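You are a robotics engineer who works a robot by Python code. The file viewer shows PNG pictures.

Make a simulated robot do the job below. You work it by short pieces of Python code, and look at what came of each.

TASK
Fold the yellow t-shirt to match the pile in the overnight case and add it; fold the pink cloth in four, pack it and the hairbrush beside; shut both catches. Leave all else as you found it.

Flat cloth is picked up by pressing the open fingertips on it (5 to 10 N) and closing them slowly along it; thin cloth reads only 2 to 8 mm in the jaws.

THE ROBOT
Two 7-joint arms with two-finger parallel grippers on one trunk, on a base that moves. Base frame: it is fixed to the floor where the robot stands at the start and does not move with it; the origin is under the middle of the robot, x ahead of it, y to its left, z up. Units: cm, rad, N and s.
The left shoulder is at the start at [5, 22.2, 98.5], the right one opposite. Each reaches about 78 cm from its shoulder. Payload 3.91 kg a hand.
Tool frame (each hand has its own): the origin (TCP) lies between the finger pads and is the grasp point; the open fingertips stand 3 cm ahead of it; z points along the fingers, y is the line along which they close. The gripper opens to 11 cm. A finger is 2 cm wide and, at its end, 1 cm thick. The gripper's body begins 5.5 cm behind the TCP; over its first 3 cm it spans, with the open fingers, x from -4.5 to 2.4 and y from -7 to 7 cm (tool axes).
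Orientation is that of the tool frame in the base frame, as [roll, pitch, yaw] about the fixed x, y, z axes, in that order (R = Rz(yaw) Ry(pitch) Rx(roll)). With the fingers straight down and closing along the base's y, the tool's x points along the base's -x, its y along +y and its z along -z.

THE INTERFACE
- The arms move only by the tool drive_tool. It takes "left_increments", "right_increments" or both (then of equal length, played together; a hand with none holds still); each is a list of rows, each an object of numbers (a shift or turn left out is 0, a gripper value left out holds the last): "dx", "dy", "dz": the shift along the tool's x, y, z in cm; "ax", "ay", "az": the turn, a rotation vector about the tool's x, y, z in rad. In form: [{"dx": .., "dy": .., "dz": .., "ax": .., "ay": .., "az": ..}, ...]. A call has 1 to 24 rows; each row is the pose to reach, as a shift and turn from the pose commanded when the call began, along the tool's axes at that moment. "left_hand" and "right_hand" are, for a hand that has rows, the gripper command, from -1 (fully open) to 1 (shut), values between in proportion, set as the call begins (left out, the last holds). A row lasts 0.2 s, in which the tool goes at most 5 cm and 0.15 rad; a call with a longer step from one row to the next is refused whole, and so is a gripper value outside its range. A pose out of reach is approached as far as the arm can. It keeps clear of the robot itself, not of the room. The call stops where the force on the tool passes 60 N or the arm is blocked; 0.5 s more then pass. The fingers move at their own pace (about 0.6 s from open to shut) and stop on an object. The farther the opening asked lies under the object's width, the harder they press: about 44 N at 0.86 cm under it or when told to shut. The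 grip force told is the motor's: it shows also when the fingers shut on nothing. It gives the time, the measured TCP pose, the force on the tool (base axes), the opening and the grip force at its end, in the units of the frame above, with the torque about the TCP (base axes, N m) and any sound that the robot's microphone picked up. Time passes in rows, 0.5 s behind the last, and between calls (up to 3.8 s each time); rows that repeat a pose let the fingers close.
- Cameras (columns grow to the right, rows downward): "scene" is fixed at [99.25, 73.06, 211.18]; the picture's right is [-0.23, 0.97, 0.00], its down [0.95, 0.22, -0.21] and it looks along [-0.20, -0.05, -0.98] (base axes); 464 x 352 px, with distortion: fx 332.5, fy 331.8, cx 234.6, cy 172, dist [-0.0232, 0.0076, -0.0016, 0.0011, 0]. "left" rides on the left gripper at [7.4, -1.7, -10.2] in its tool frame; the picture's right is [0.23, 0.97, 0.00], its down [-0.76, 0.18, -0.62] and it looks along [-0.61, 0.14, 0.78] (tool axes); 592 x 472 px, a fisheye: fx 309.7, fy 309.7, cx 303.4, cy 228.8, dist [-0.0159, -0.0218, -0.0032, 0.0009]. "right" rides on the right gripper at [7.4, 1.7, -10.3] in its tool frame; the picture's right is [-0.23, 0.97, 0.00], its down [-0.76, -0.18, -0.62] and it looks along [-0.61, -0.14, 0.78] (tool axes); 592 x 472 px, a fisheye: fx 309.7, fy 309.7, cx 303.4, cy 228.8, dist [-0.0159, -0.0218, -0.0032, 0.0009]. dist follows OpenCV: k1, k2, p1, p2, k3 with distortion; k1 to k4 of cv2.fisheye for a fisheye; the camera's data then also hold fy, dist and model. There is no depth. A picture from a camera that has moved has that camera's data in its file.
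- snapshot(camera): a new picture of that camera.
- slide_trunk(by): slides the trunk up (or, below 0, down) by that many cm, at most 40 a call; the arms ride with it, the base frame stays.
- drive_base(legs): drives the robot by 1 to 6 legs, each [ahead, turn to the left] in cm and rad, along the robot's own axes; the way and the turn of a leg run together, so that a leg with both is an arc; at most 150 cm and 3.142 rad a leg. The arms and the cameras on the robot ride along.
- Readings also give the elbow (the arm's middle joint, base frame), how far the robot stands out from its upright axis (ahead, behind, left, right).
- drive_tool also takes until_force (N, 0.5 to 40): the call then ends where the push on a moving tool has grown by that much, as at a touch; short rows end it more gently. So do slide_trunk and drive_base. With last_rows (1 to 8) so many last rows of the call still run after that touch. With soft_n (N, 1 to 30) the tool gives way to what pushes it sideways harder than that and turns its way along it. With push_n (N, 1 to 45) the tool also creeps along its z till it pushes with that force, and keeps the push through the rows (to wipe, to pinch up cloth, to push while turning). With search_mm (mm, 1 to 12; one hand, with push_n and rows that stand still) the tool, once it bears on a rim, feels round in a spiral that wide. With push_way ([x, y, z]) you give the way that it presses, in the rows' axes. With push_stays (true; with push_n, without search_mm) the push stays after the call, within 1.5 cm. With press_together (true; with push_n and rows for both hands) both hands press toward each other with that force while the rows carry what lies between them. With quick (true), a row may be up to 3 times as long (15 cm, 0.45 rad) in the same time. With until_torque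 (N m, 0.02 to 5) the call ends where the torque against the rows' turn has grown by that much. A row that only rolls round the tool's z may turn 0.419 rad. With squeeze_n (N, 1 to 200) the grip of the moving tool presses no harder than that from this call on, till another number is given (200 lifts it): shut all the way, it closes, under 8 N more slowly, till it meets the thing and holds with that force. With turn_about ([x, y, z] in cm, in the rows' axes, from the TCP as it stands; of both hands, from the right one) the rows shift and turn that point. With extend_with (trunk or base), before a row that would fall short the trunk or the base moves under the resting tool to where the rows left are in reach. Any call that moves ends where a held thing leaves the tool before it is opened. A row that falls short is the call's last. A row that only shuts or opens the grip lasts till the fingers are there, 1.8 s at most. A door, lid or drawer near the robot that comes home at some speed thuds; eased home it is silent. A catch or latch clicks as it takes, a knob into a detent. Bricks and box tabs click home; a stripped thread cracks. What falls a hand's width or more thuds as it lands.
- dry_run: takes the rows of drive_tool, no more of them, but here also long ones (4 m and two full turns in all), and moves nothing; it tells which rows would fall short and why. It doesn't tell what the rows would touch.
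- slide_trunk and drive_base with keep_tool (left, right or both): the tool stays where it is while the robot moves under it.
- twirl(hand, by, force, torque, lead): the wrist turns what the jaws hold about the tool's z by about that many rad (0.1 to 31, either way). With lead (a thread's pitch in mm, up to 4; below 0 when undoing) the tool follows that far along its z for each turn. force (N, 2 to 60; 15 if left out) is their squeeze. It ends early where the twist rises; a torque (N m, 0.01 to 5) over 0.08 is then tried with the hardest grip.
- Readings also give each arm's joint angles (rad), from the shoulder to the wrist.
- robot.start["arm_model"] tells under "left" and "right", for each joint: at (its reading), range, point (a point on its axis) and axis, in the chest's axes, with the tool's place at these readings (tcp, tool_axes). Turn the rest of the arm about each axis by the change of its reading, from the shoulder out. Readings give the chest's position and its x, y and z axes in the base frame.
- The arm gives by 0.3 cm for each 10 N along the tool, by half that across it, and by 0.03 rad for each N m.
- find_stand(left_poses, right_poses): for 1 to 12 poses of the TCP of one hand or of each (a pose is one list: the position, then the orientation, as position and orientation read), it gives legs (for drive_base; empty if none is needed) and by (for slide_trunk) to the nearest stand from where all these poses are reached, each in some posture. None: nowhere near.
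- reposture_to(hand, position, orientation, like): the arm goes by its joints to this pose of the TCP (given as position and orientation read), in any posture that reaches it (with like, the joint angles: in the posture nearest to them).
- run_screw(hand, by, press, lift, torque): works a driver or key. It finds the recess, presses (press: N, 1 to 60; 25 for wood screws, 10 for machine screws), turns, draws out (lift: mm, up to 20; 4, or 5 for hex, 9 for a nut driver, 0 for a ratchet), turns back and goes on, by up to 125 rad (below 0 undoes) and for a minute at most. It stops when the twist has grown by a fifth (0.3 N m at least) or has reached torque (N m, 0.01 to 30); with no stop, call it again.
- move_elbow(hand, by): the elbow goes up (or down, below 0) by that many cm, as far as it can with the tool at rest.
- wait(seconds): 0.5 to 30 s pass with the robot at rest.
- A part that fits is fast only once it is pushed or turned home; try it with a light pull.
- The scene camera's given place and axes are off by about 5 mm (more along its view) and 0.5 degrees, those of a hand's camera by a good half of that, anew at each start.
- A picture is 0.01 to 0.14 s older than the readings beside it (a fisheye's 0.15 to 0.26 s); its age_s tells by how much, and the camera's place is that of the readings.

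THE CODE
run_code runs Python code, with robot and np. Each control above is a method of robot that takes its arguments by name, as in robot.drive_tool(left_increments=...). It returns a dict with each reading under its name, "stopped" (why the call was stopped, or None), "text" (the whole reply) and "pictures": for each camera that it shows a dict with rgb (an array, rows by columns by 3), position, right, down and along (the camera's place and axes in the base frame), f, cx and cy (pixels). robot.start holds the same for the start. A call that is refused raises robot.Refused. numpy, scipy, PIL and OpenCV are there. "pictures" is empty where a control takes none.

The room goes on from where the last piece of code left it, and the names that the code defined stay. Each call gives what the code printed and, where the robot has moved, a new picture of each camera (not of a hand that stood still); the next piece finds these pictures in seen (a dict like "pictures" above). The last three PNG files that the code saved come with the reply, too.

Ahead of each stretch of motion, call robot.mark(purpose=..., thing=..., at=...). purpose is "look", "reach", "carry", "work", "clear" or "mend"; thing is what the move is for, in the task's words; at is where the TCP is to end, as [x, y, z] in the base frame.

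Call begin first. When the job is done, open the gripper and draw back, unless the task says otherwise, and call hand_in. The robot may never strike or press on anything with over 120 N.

Request:
begin()

```text
The code runs in /workdir/runs/start0.
time_s: 0.0
left_position: [37.22, 43.12, 106.33]
left_orientation: [3.142, 0.0, -3.142]
left_wrist_force: [0.0, 0.0, 0.0]
left_moment: [0.0, 0.0, 0.0]
left_grip_width: 11.0
left_grasp_force: 0.0
left_joint angles: [-0.103, 2.328, 0.248, 1.431, 2.313, -1.745, 0.066]
left_elbow: [9.1, 43.5, 119.0]
right_position: [40.3, 2.68, 103.55]
right_orientation: [-3.14, 0.002, -3.142]
right_wrist_force: [0.0, 0.0, 0.0]
right_moment: [0.0, 0.0, 0.0]
right_grip_width: 11.0
right_grasp_force: 0.0
right_joint angles: [2.271, 0.091, -1.723, 1.276, -0.883, 1.703, -1.963]
right_elbow: [28.0, -22.9, 117.5]
trunk travel left (down, up): [-22.7, 25.5]
robot x, y, heading: [-0.06, -0.03, -0.004]
stands out: [45.0, 29.0, 50.0, 29.0]
chest position: [0.0, -0.0, 98.52]
chest axes: [[1.0, 0.0, 0.0], [0.0, 1.0, 0.0], [0.0, 0.0, 1.0]]
at 0 s; pictures: scene, right, left
```

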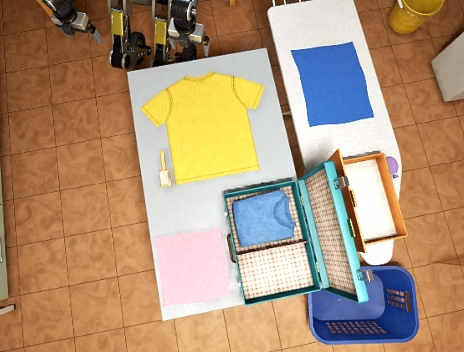

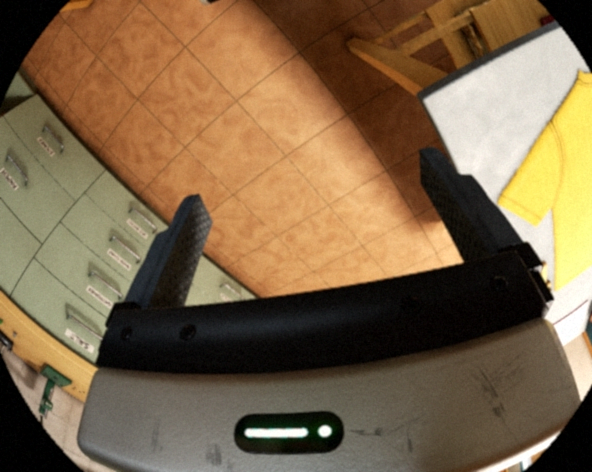

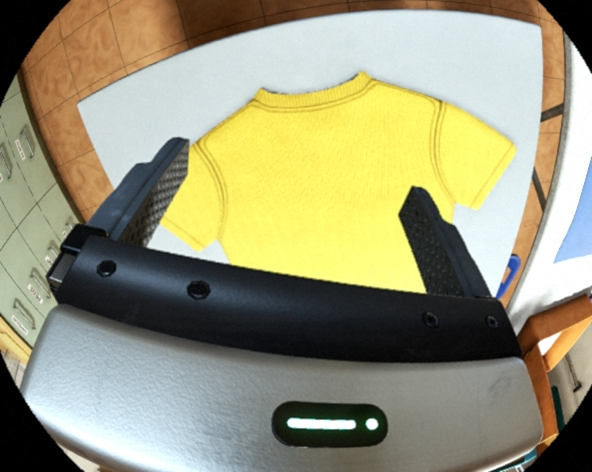

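```python
import cv2, numpy as np
from PIL import Image
st=robot.start
print(st.keys())
for k,v in st.items():
    if k not in('pictures','text'): print(k,v)
for k,p in st['pictures'].items():
    print(k,{a:b for a,b in p.items() if a!='rgb'})
sc=st['pictures']['scene']['rgb']
def up(im,box,s,name):
    x0,y0,x1,y1=box
    c=cv2.resize(im[y0:y1,x0:x1],None,fx=s,fy=s,interpolation=cv2.INTER_CUBIC)
    Image.fromarray(c).save(name)
up(sc,(0,0,464,352),3,'a.png')
up(sc,(200,140,420,330),6,'b.png')
up(sc,(120,40,300,200),7,'c.png')
```

```text
dict_keys(['stopped', 'text', 'time_s', 'left_position', 'left_orientation', 'left_wrist_force', 'left_moment', 'left_grip_width', 'left_grasp_force', 'left_joint angles', 'left_elbow', 'right_position', 'right_orientation', 'right_wrist_force', 'right_moment', 'right_grip_width', 'right_grasp_force', 'right_joint angles', 'right_elbow', 'trunk travel left (down, up)', 'robot x, y, heading', 'stands out', 'chest position', 'chest axes', 'pictures', 'arm_model'])
stopped None
time_s 0.0
left_position [37.22, 43.12, 106.33]
left_orientation [3.142, 0.0, -3.142]
left_wrist_force [0.0, 0.0, 0.0]
left_moment [0.0, 0.0, 0.0]
left_grip_width 11.0
left_grasp_force 0.0
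left_joint angles [-0.103, 2.328, 0.248, 1.431, 2.313, -1.745, 0.066]
left_elbow [9.1, 43.5, 119.0]
right_position [40.3, 2.68, 103.55]
right_orientation [-3.14, 0.002, -3.142]
right_wrist_force [0.0, 0.0, 0.0]
right_moment [0.0, 0.0, 0.0]
right_grip_width 11.0
right_grasp_force 0.0
right_joint angles [2.271, 0.091, -1.723, 1.276, -0.883, 1.703, -1.963]
right_elbow [28.0, -22.9, 117.5]
trunk travel left (down, up) [-22.7, 25.5]
robot x, y, heading [-0.06, -0.03, -0.004]
stands out [45.0, 29.0, 50.0, 29.0]
chest position [0.0, -0.0, 98.52]
chest axes [[1.0, 0.0, 0.0], [0.0, 1.0, 0.0], [0.0, 0.0, 1.0]]
arm_model {'left': {'at': [-0.10245, 2.32827, 0.24801, 1.43047, 2.31291, -1.74515, 0.06632], 'range': [[-1.15192, 2.96706], [-0.40143, 2.56563], [-2.56563, 2.56563], [0.03491, 2.51327], [-2.86234, 2.86234], [-2.00713, 2.00713], [-3.00197, 3.00197]], 'point': [[5.0, 15.78, 0.0], [5.0, 22.22, 0.0], [5.63, 28.71, 6.1], [9.06, 43.51, 20.5], [17.98, 44.39, 23.42], [37.22, 43.11, 26.81], [37.22, 43.11, 21.31]], 'axis': [[0.0, -1.0, 0.0], [0.9947, 0.0, -0.1023], [-0.0703, -0.7266, -0.6834], [0.1721, 0.666, -0.7258], [-0.9827, 0.0654, -0.1731], [-0.0664, -0.9978, -0.0002], [0.0004, -0.0002, 1.0]], 'slides': [False, False, False, False, False, False, False], 'tcp': [37.22, 43.12, 7.81], 'tool_axes': [[-1.0, 0.0001, 0.0004], [0.0001, 1.0, 0.0002], [-0.0004, 0.0002, -1.0]]}, 'right': {'at': [2.27155, 0.09041, -1.72212, 1.27653, -0.88226, 1.70257, -1.96332], 'range': [[-1.15192, 2.96706], [-0.40143, 2.56563], [-2.56563, 2.56563], [0.03491, 2.51327], [-2.86234, 2.86234], [-2.00713, 2.00713], [-3.00197, 3.00197]], 'point': [[5.0, -15.78, 0.0], [5.0, -22.22, 0.0], [11.8, -23.03, 5.73], [27.99, -22.94, 18.99], [32.84, -15.25, 21.47], [40.27, 2.69, 24.03], [40.27, 2.69, 18.53]], 'axis': [[0.0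, -1.0, 0.0], [0.6448, 0.0, -0.7644], [0.7613, -0.0903, 0.6421], [-0.627, 0.1501, 0.7644], [0.3791, 0.916, 0.1312], [-0.9239, 0.3827, -0.0017], [0.0015, -0.0009, -1.0]], 'slides': [False, False, False, False, False, False, False], 'tcp': [40.29, 2.68, 5.03], 'tool_axes': [[-1.0, 0.0002, -0.0015], [0.0002, 1.0, -0.0009], [0.0015, -0.0009, -1.0]]}}
scene {'position': array([ 99.25,  73.06, 211.18]), 'right': array([-0.2258,  0.9742,  0.    ]), 'down': array([ 0.9534,  0.221 , -0.2056]), 'along': array([-0.2003, -0.0464, -0.9786]), 'f': 332.5, 'cx': 234.6, 'cy': 172.0, 'fy': 331.8, 'dist': array([-0.0232,  0.0076, -0.0016,  0.0011,  0.    ]), 'model': 'radial', 'age_s': 0.044}
right {'position': array([ 32.98,   4.37, 113.73]), 'right': array([ 0.2268,  0.9739, -0.0014]), 'down': array([ 0.7608, -0.1763,  0.6245]), 'along': array([ 0.608 , -0.1426, -0.781 ]), 'f': 309.7, 'cx': 303.4, 'cy': 228.8, 'fy': 309.7, 'dist': array([-0.0159, -0.0218, -0.0032,  0.0009]), 'model': 'fisheye', 'age_s': 0.165}
left {'position': array([ 29.93,  41.43, 116.49]), 'right': array([-2.277e-01,  9.738e-01, -5.000e-04]), 'down': array([0.7619, 0.1785, 0.6226]), 'along': array([ 0.6063,  0.1414, -0.7826]), 'f': 309.7, 'cx': 303.4, 'cy': 228.8, 'fy': 309.7, 'dist': array([-0.0159, -0.0218, -0.0032,  0.0009]), 'model': 'fisheye', 'age_s': 0.254}
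at 0 s; pictures: a.png, b.png, c.png
```

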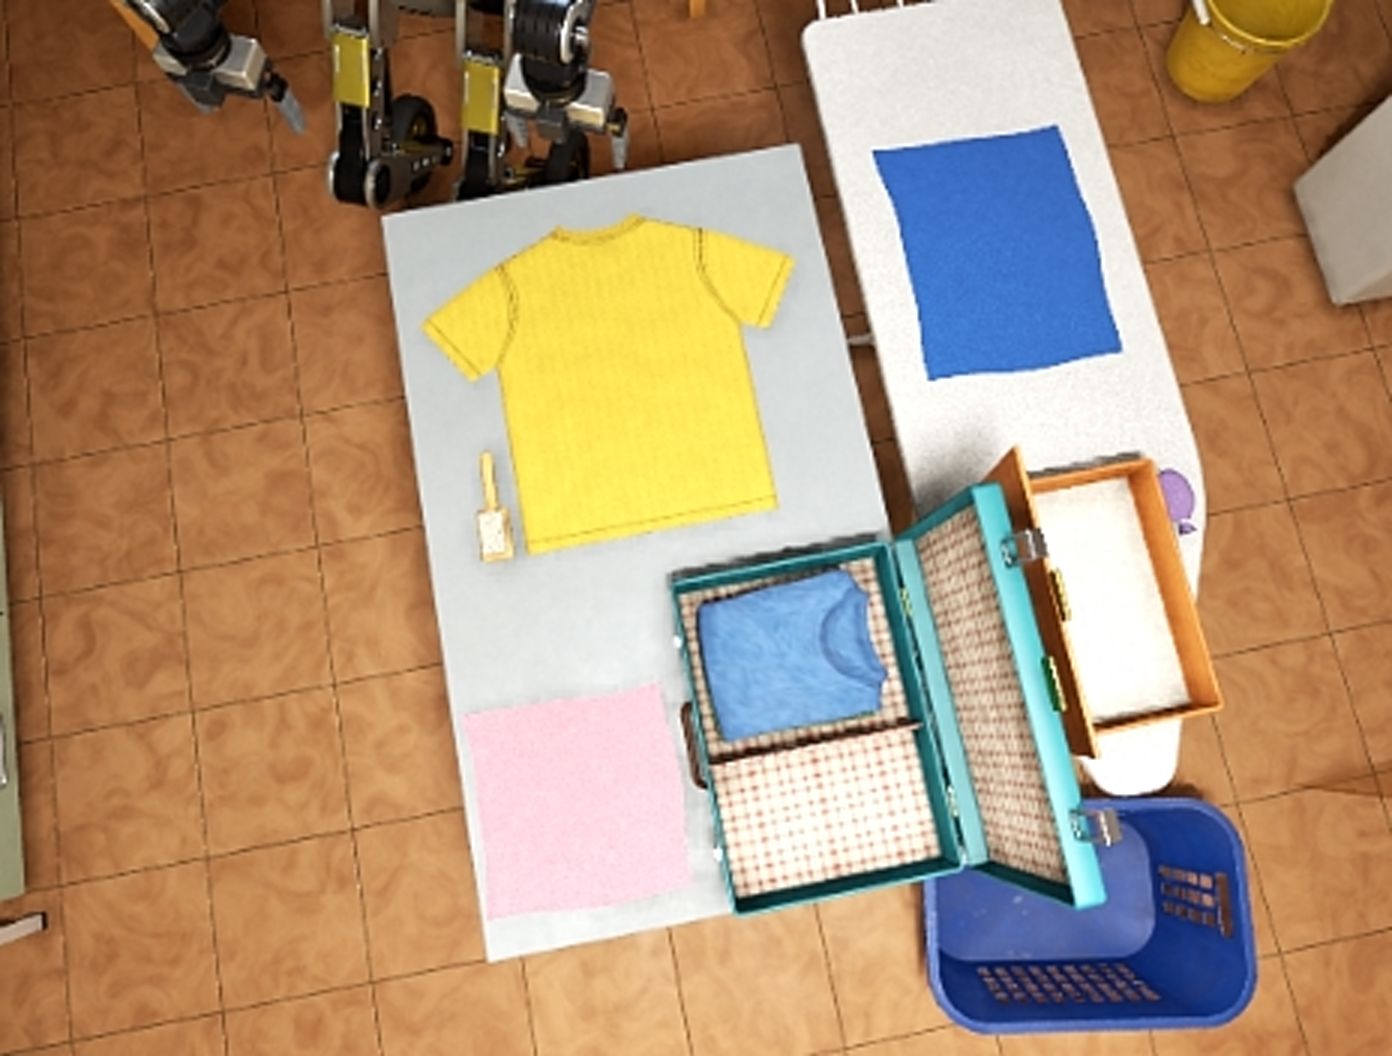

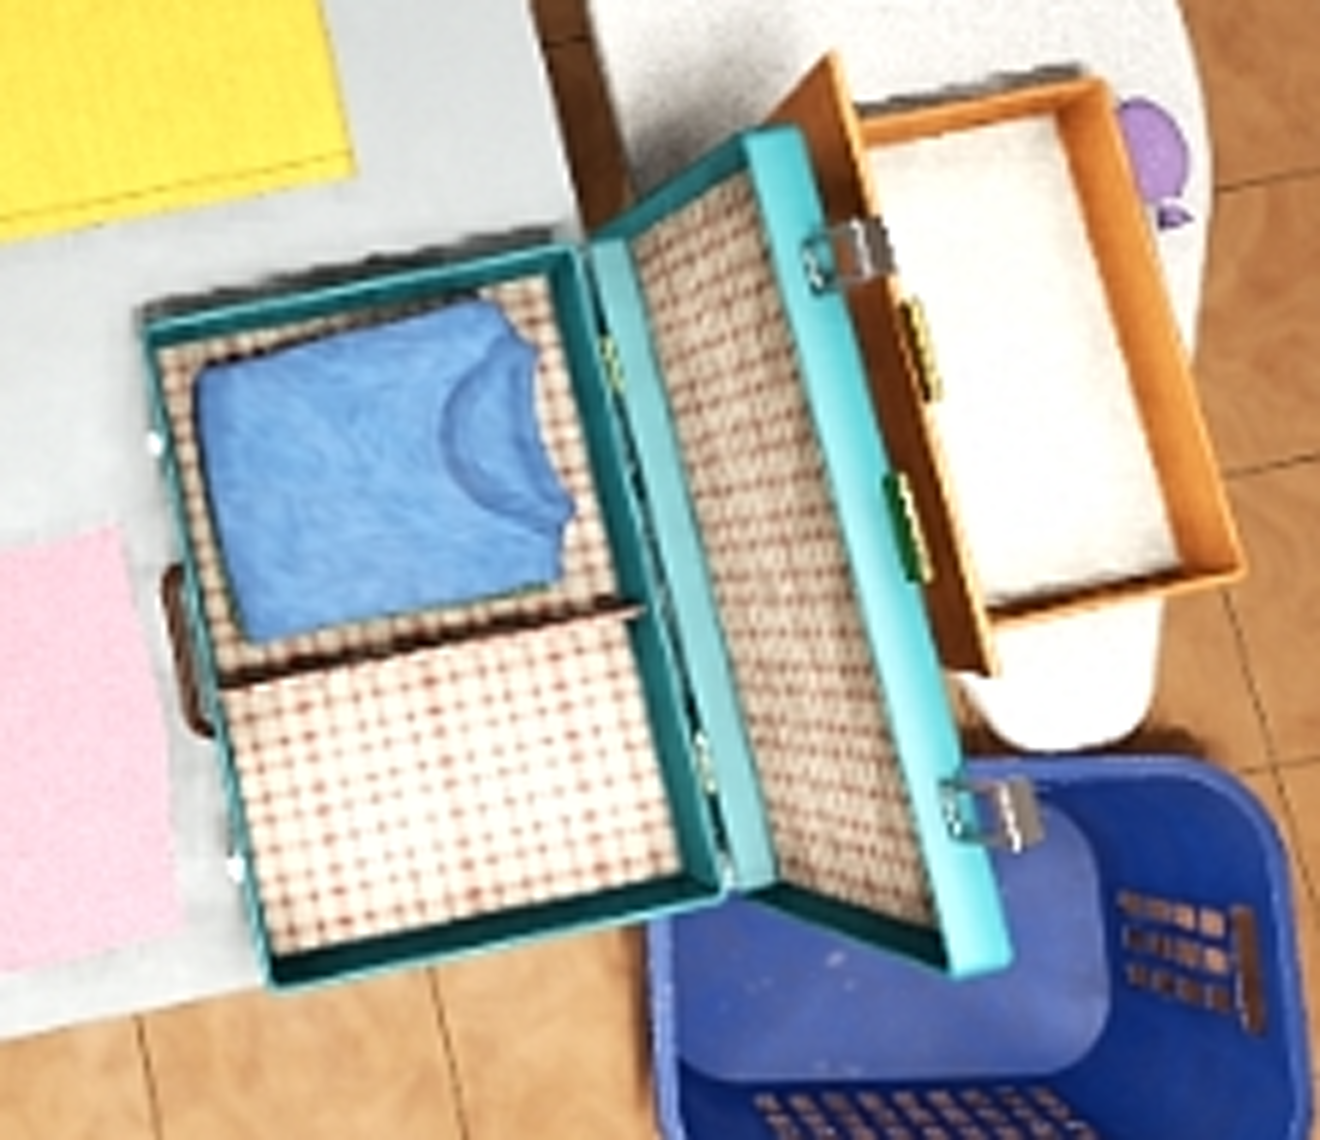

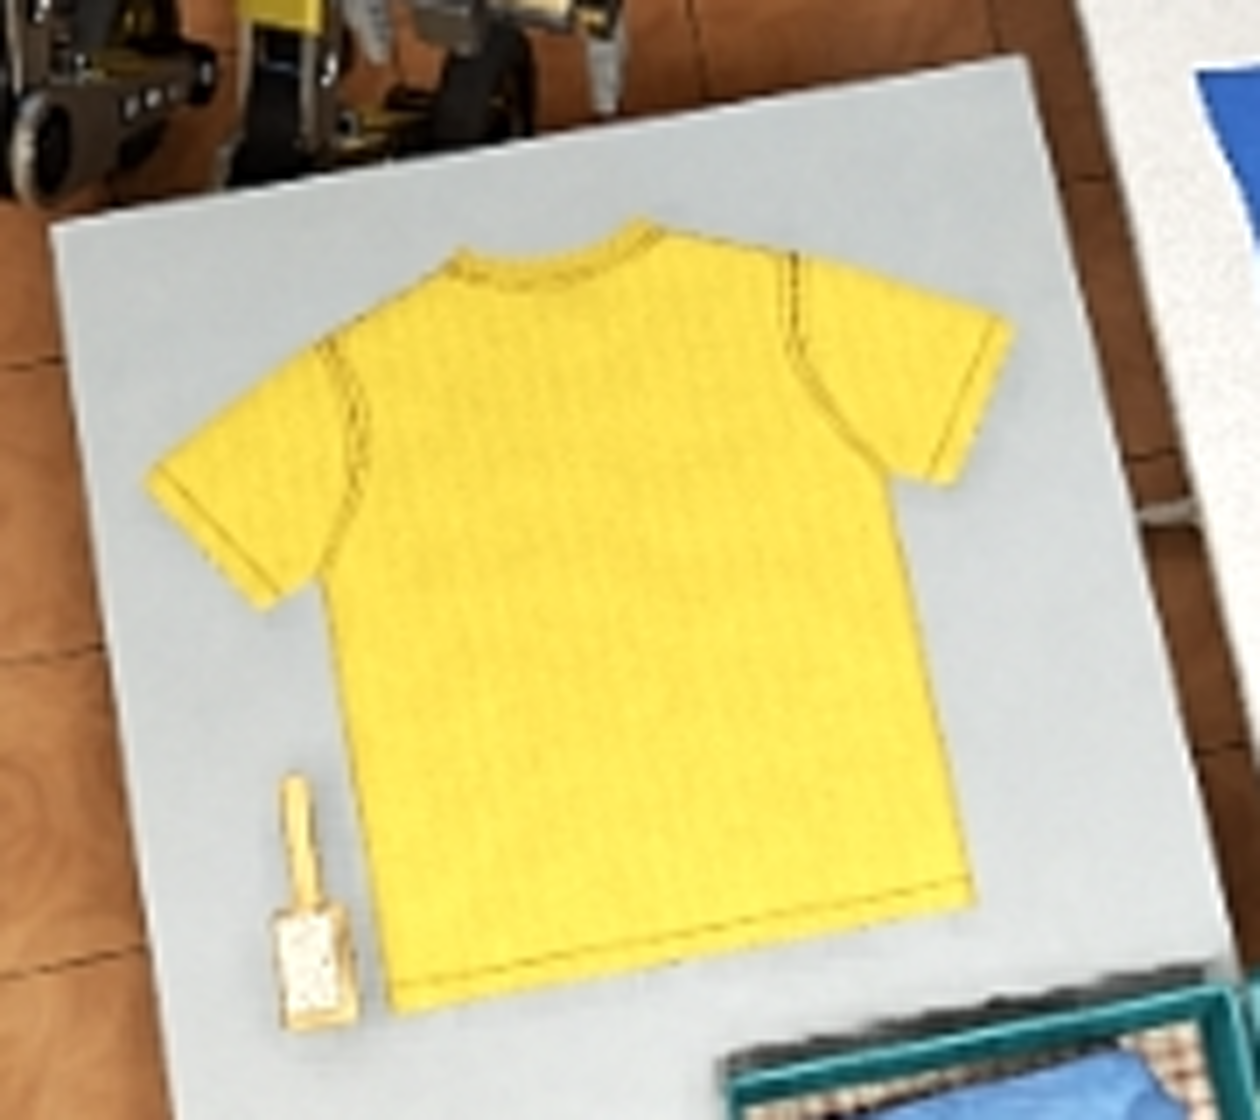

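```python
from scipy.spatial.transform import Rotation as Rot
def Kof(p): return np.array([[p['f'],0,p['cx']],[0,p.get('fy',p['f']),p['cy']],[0,0,1.]])
def Rof(p): return np.array([p['right'],p['down'],p['along']])
def ray(p,u,v):
    pt=np.array([[[u,v]]],float)
    if p['model']=='fisheye': n=cv2.fisheye.undistortPoints(pt,Kof(p),np.array(p['dist'],float))[0,0]
    else: n=cv2.undistortPoints(pt,Kof(p),np.array(p['dist'],float))[0,0]
    d=Rof(p).T@np.array([n[0],n[1],1.]); return np.array(p['position'],float),d/np.linalg.norm(d)
def hit(p,u,v,z):
    o,d=ray(p,u,v); return o+d*(z-o[2])/d[2]
def proj(p,P):
    P=np.atleast_2d(np.array(P,float)); c=(P-p['position'])@Rof(p).T
    if p['model']=='fisheye':
        r=np.hypot(c[:,0],c[:,1]); th=np.arctan2(r,c[:,2]); k=p['dist']
        td=th*(1+k[0]*th**2+k[1]*th**4+k[2]*th**6+k[3]*th**8); s=td/np.maximum(r,1e-9)
        x=c[:,0]*s;y=c[:,1]*s
        x=np.where(th>1.35,1e3,x)
    else:
        a=c[:,0]/c[:,2];b=c[:,1]/c[:,2];r2=a*a+b*b;k=p['dist']
        f=1+k[0]*r2+k[1]*r2**2+k[4]*r2**3
        x=a*f+2*k[2]*a*b+k[3]*(r2+2*a*a);y=b*f+k[2]*(r2+2*b*b)+2*k[3]*a*b
    return np.c_[x*p['f']+p['cx'],y*p.get('fy',p['f'])+p['cy']]
def tri(*obs):
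    A=np.zeros((3,3));b=np.zeros(3);rs=[]
    for p,u,v in obs:
        o,d=ray(p,u,v);M=np.eye(3)-np.outer(d,d);A+=M;b+=M@o;rs.append((o,M))
    X=np.linalg.solve(A,b); return X.round(2),[round(float(np.linalg.norm(M@(X-o))),2) for o,M in rs]
def ortho(p,z,xr,yr,s,name=None,grid=5,marks=()):
    # picture: down = +x, right = +y
    xs=np.arange(xr[0],xr[1],1/s);ys=np.arange(yr[0],yr[1],1/s)
    X,Y=np.meshgrid(xs,ys,indexing='ij');uv=proj(p,np.c_[X.ravel(),Y.ravel(),np.full(X.size,z)]).reshape(X.shape+(2,)).astype(np.float32)
    im=cv2.remap(np.ascontiguousarray(p['rgb']),uv[...,0],uv[...,1],cv2.INTER_CUBIC)
    raw=im.copy()
    if grid:
        ov=im.copy()
        for x in np.arange(np.ceil(xr[0]/grid)*grid,xr[1],grid):
            r=int(round((x-xr[0])*s));cv2.line(ov,(0,r),(im.shape[1],r),(0,0,0),1)
        for y in np.arange(np.ceil(yr[0]/grid)*grid,yr[1],grid):
            c=int(round((y-yr[0])*s));cv2.line(ov,(c,0),(c,im.shape[0]),(0,0,0),1)
        im=cv2.addWeighted(im,.75,ov,.25,0)
        for x in np.arange(np.ceil(xr[0]/grid)*grid,xr[1],grid):
            cv2.putText(im,'%g'%x,(2,int((x-xr[0])*s)-2),0,.45,(255,0,0),1)
        for y in np.arange(np.ceil(yr[0]/grid)*grid,yr[1],grid):
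            cv2.putText(im,'%g'%y,(int((y-yr[0])*s)+2,12),0,.45,(255,0,0),1)
    for m in marks: cv2.circle(im,(int((m[1]-yr[0])*s),int((m[0]-xr[0])*s)),3,(255,0,0),-1)
    if name: Image.fromarray(im).save(name)
    return raw
S0=st['pictures']['scene'];L0=st['pictures']['left'];R0=st['pictures']['right']
def cpx(x,y,box,s): return box[0]+(x+.5)/s-.5, box[1]+(y+.5)/s-.5
b=(120,40)
pairs={'tabNR':(cpx(50,226,b,7),(77,102)),'tabNL':(cpx(1026,55,b,7),(541,27)),'colR':(cpx(458,246,b,7),(262,87)),'colL':(cpx(641,214,b,7),(362,70)),'slvL':(cpx(1017,324,b,7),(516,148)),'slvL2':(cpx(950,487,b,7),(478,209)),'slvR2':(cpx(266,612,b,7),(203,251))}
for k,(a,c) in pairs.items(): print(k,tri((S0,*a),(L0,*c)))
print(tri((S0,*cpx(50,226,b,7)),(R0,420,97)),tri((L0,77,102),(R0,420,97)))
up(L0['rgb'],(0,0,592,472),2,'a.png');up(R0['rgb'],(0,0,592,472),2,'b.png')
```

```text
tabNR (array([41.63, 13.46, 83.51]), [0.42, 0.42])
tabNL (array([17.82, 67.88, 84.8 ]), [0.08, 0.08])
colR (array([37.65, 38.25, 84.7 ]), [0.59, 0.59])
colL (array([33.34, 48.  , 85.04]), [0.23, 0.23])
slvL (array([35.13, 71.05, 84.74]), [0.12, 0.12])
slvL2 (array([45.73, 69.68, 84.82]), [0.52, 0.52])
slvR2 (array([62.31, 33.31, 84.48]), [0.55, 0.55])
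(array([42.  , 13.8 , 85.02]), [0.1, 0.1]) (array([41.93, 14.2 , 83.87]), [0.34, 0.34])
at 0 s; pictures: a.png, b.png
```

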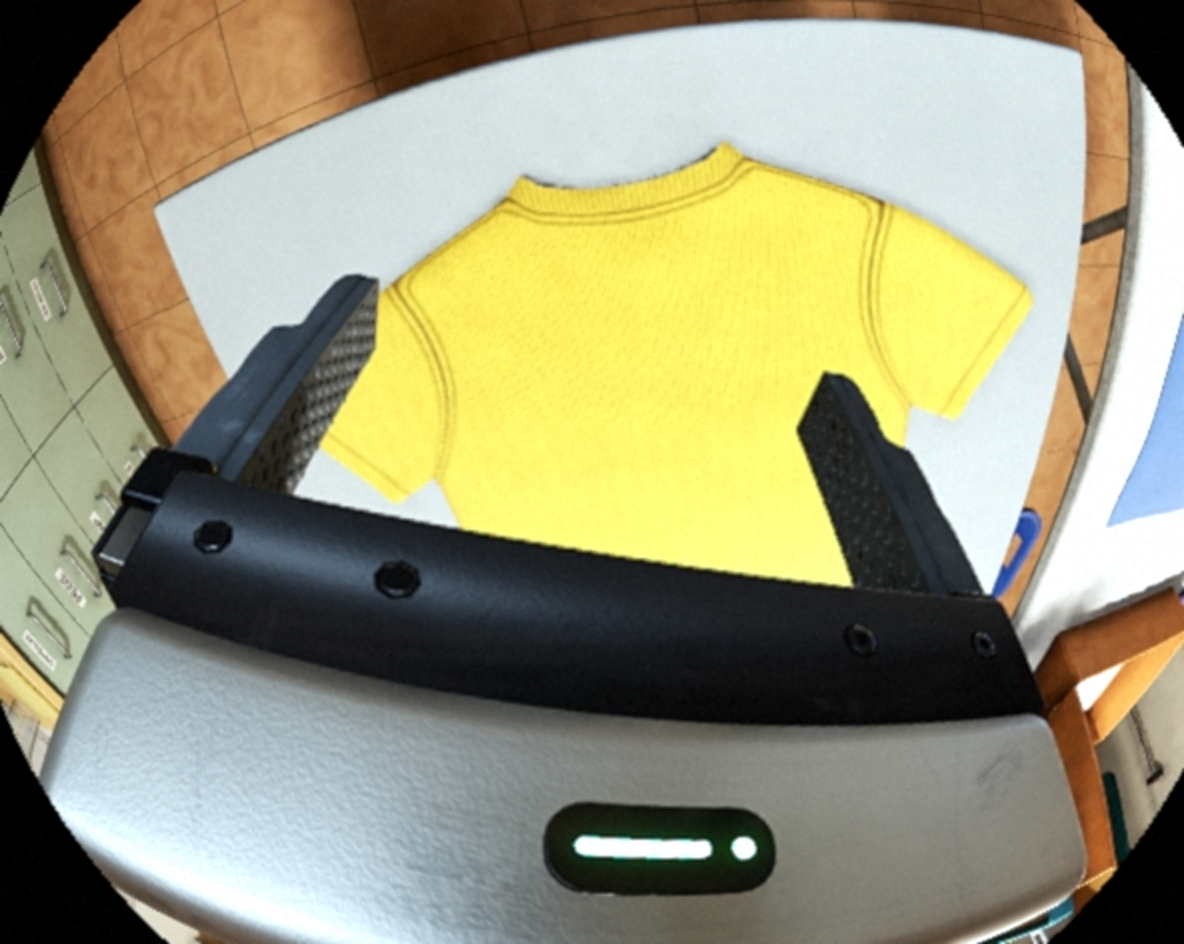

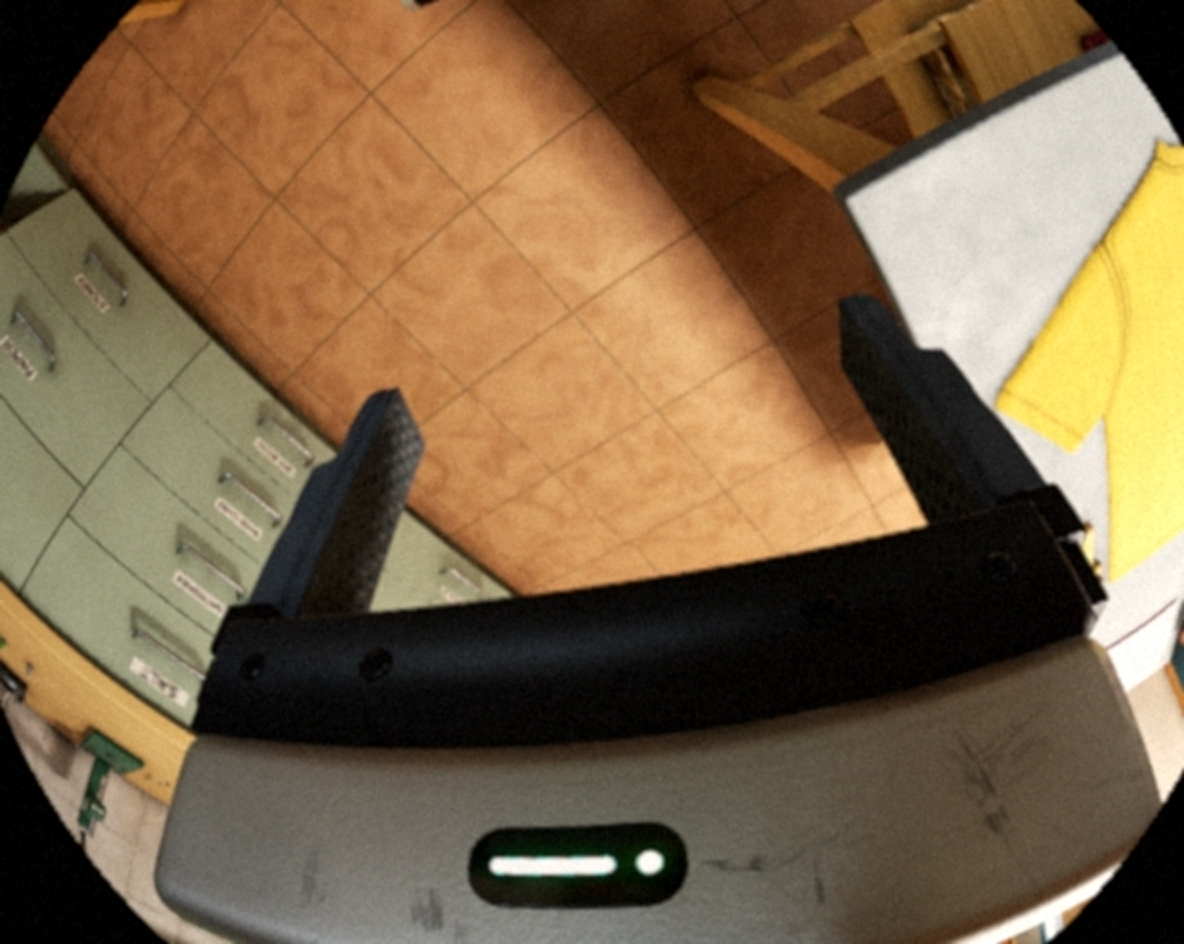

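```python
ortho(S0,84.5,(0,170),(-20,150),7,'a.png',grid=10)
ortho(L0,84.5,(10,90),(5,85),12,'b.png')
ortho(S0,84.5,(10,90),(5,85),12,'c.png');
```

```text
at 0 s; pictures: a.png, b.png, c.png
```

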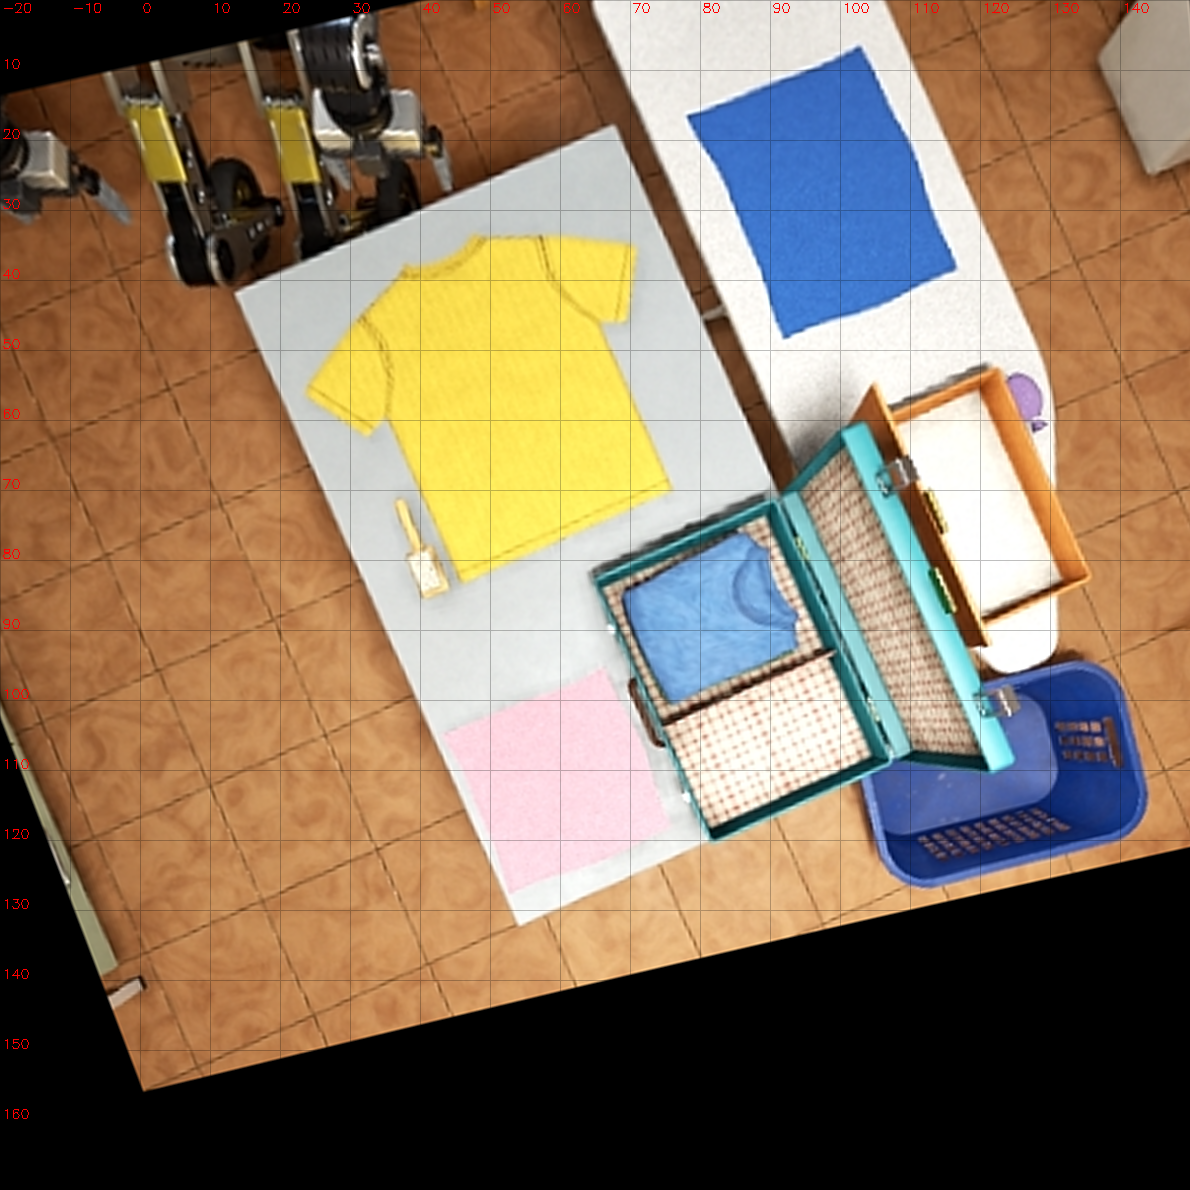

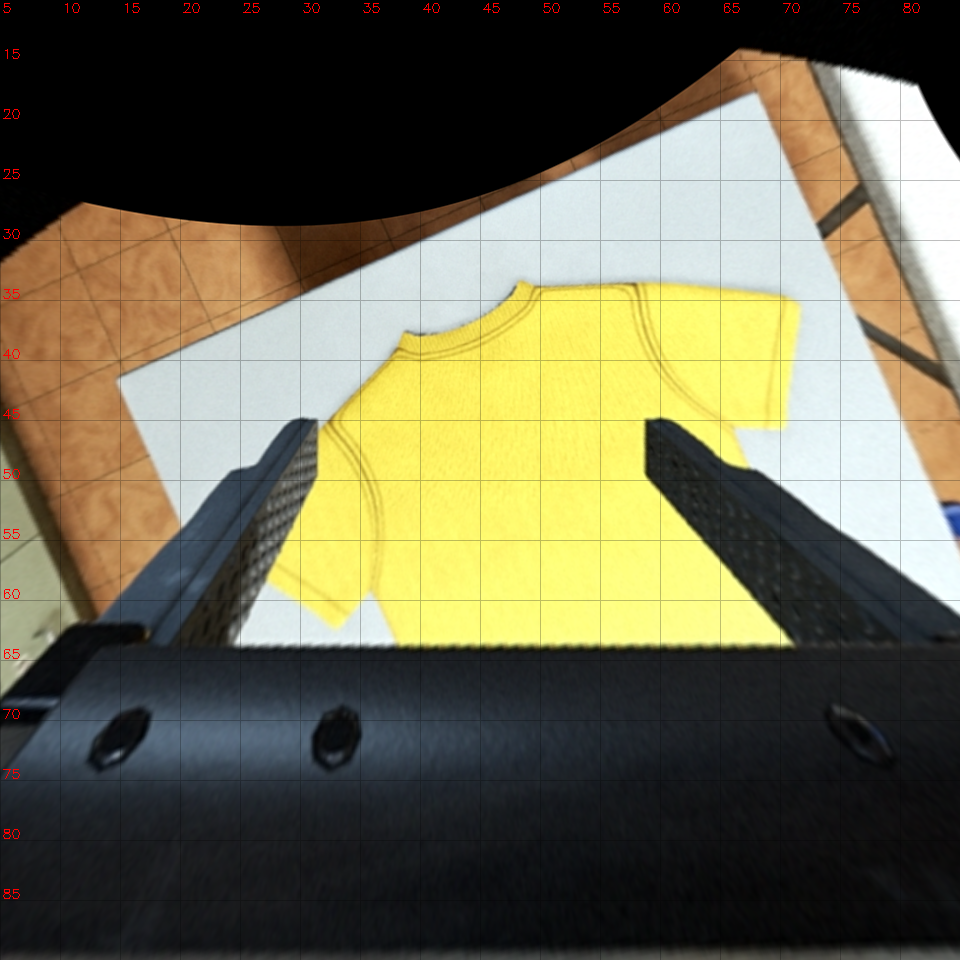

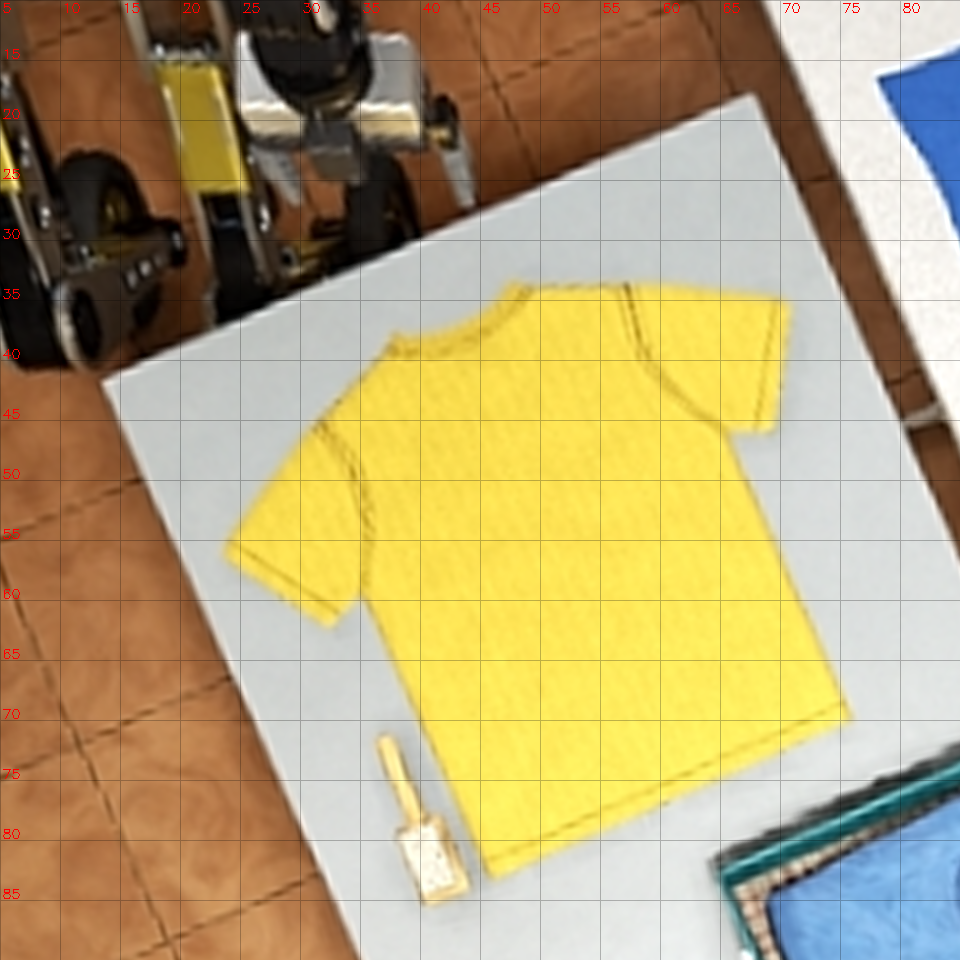

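```python
TH=np.radians(24.0);TO=np.array([41.7,13.7])
EU=np.array([np.cos(TH),np.sin(TH),0]);EV=np.array([-np.sin(TH),np.cos(TH),0]);EZ=np.array([0,0,1.])
def W(u,v,z): return np.r_[TO,0]+u*EU+v*EV+z*EZ
def T(P):
    P=np.array(P,float); d=P-np.r_[TO,0]; return np.array([d@EU,d@EV,P[...,2]]).T
def tortho(p,z,ur,vr,s,name=None,grid=5,marks=()):
    # as seen from the long side: right=+u, up=+v
    us=np.arange(ur[0],ur[1],1/s);vs=np.arange(vr[1],vr[0],-1/s)
    V,U=np.meshgrid(vs,us,indexing='ij')
    P=np.r_[TO,0]+U.ravel()[:,None]*EU+V.ravel()[:,None]*EV+z*EZ
    uv=proj(p,P).reshape(U.shape+(2,)).astype(np.float32)
    im=cv2.remap(np.ascontiguousarray(p['rgb']),uv[...,0],uv[...,1],cv2.INTER_CUBIC);raw=im.copy()
    if grid:
        ov=im.copy()
        gu=np.arange(np.ceil(ur[0]/grid)*grid,ur[1],grid);gv=np.arange(np.ceil(vr[0]/grid)*grid,vr[1],grid)
        for u in gu: c=int(round((u-ur[0])*s));cv2.line(ov,(c,0),(c,im.shape[0]),(0,0,0),1)
        for v in gv: r=int(round((vr[1]-v)*s));cv2.line(ov,(0,r),(im.shape[1],r),(0,0,0),1)
        im=cv2.addWeighted(im,.75,ov,.25,0)
        for u in gu: cv2.putText(im,'%g'%u,(int((u-ur[0])*s)+2,12),0,.45,(255,0,0),1)
        for v in gv: cv2.putText(im,'%g'%v,(2,int((vr[1]-v)*s)-2),0,.45,(255,0,0),1)
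    for m in marks: cv2.circle(im,(int((m[0]-ur[0])*s),int((vr[1]-m[1])*s)),3,(255,0,0),-1)
    if name: Image.fromarray(im).save(name)
    return raw
tortho(S0,84.5,(-5,105),(-5,85),12,'a.png')
tortho(S0,0,(-130,140),(-130,130),4,'b.png',grid=20)
tortho(R0,0,(-60,200),(-160,60),4,'c.png',grid=20)
print(T([0,0,0]),T(S0['position']))
```

```text
[-43.66713759   4.44534525   0.        ] [ 76.71842822  30.82036456 211.18      ]
at 0 s; pictures: a.png, b.png, c.png
```

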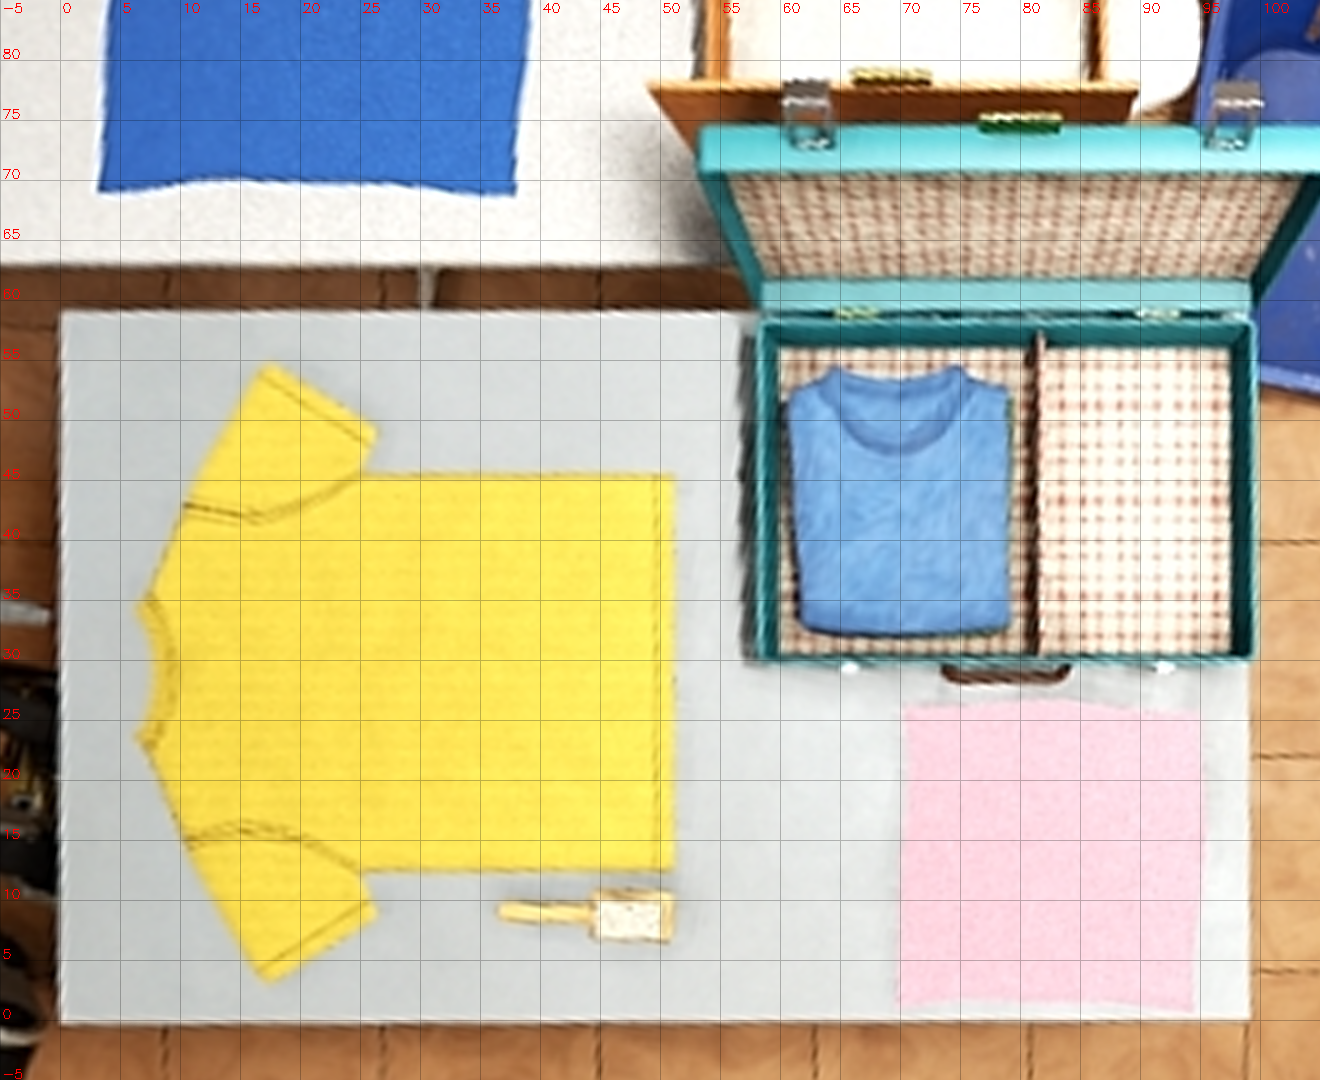

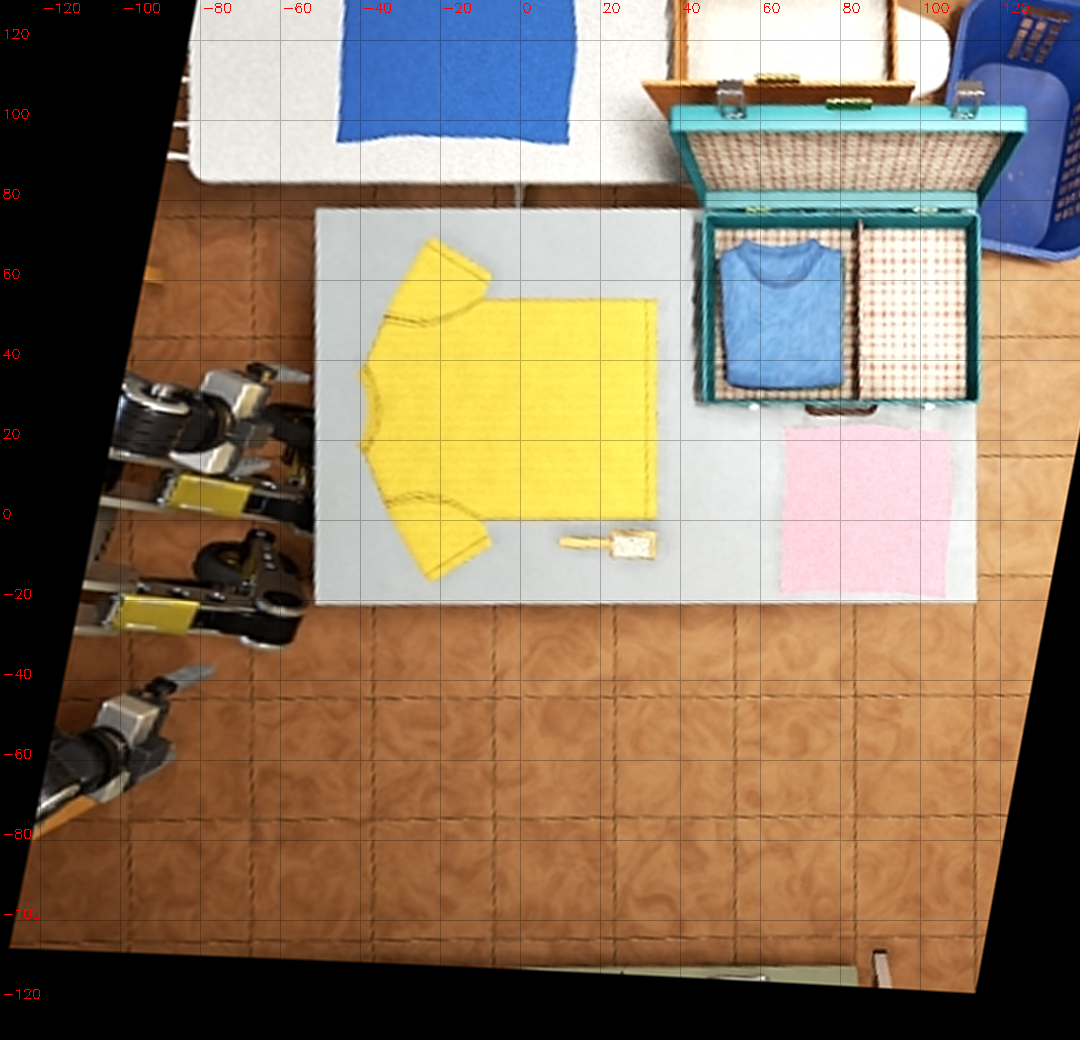

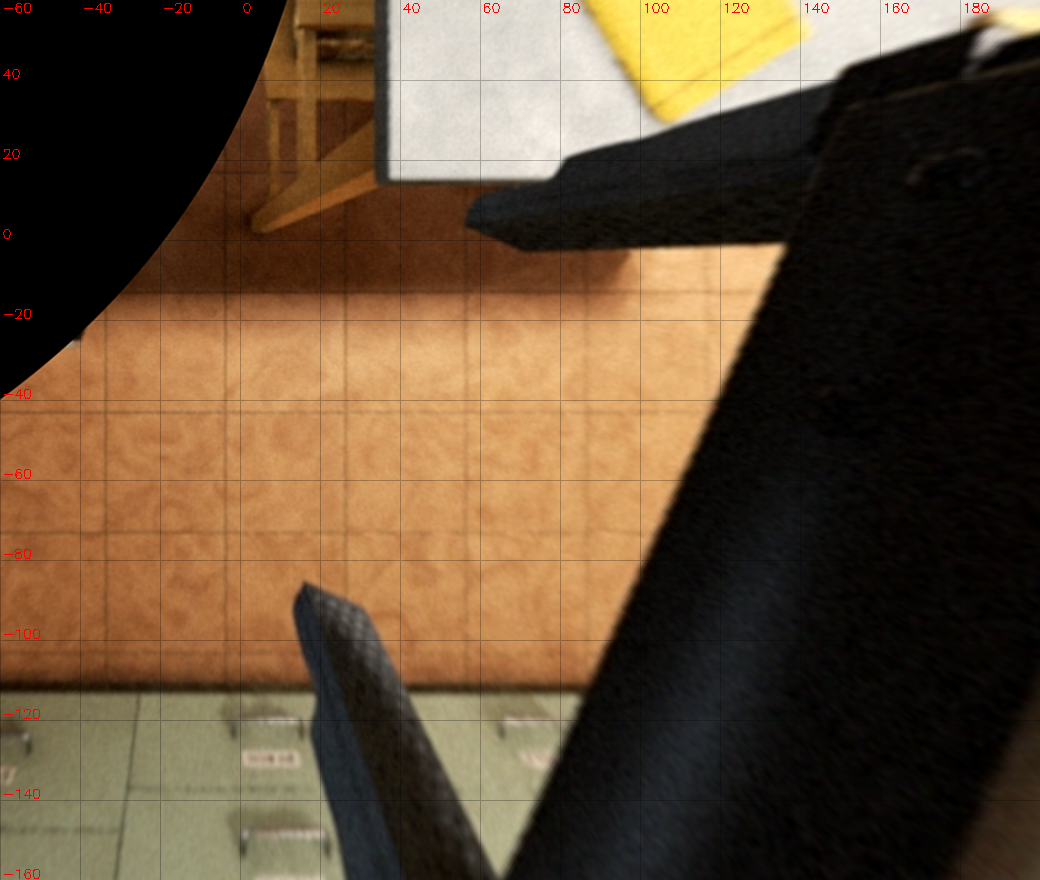

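```python
def gam(im,g): return (255*(im/255.)**g).astype(np.uint8)
up(gam(R0['rgb'],.6),(330,0,592,140),5,'a.png')
up(gam(sc,.6),(30,0,240,90),6,'b.png')
def Rtool(yaw_t=np.pi/2,tilt=0,side=0):
    # fingers down; hand's 'ahead' (-x tool) at angle yaw_t from +u ; tilt>0 leans fingers ahead
    a=TH+yaw_t
    R0_=Rot.from_euler('z',a).as_matrix()@np.diag([-1.,1,-1])
    return R0_@Rot.from_euler('y',-tilt).as_matrix()@Rot.from_euler('x',side).as_matrix()
def pose(P,R): return list(map(float,np.r_[P,Rot.from_matrix(R).as_euler('xyz')]))
print(Rtool(np.pi/2,.5)[:,2]@EV)
def stand_of(legs,x=0,y=0,h=0):
    for a,t in legs:
        if abs(t)<1e-6: x+=a*np.cos(h);y+=a*np.sin(h)
        else: x+=a/t*(np.sin(h+t)-np.sin(h));y-=a/t*(np.cos(h+t)-np.cos(h))
        h+=t
    return x,y,h
for lp,rp in [([pose(W(20,50,87.5),Rtool())],[pose(W(49,44,87.5),Rtool())]),([pose(W(20,30,87.5),Rtool())],[pose(W(49,30,87.5),Rtool())]),([pose(W(70,45,95),Rtool())],[pose(W(90,45,95),Rtool())])]:
    try:
        r=robot.find_stand(left_poses=lp,right_poses=rp);print(r)
        if r and r.get('legs') is not None:
            x,y,h=stand_of(r['legs']);print(T([x,y,0]),np.degrees(h-TH))
    except Exception as e: print(e)
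```

```text
0.47942553860420295
{'stopped': None, 'text': 'legs: None\nby: None', 'legs': None, 'by': None, 'pictures': {}}
{'stopped': None, 'text': 'legs: None\nby: None', 'legs': None, 'by': None, 'pictures': {}}
{'stopped': None, 'text': 'legs: None\nby: None', 'legs': None, 'by': None, 'pictures': {}}
at 0 s; pictures: scene, a.png, b.png
```

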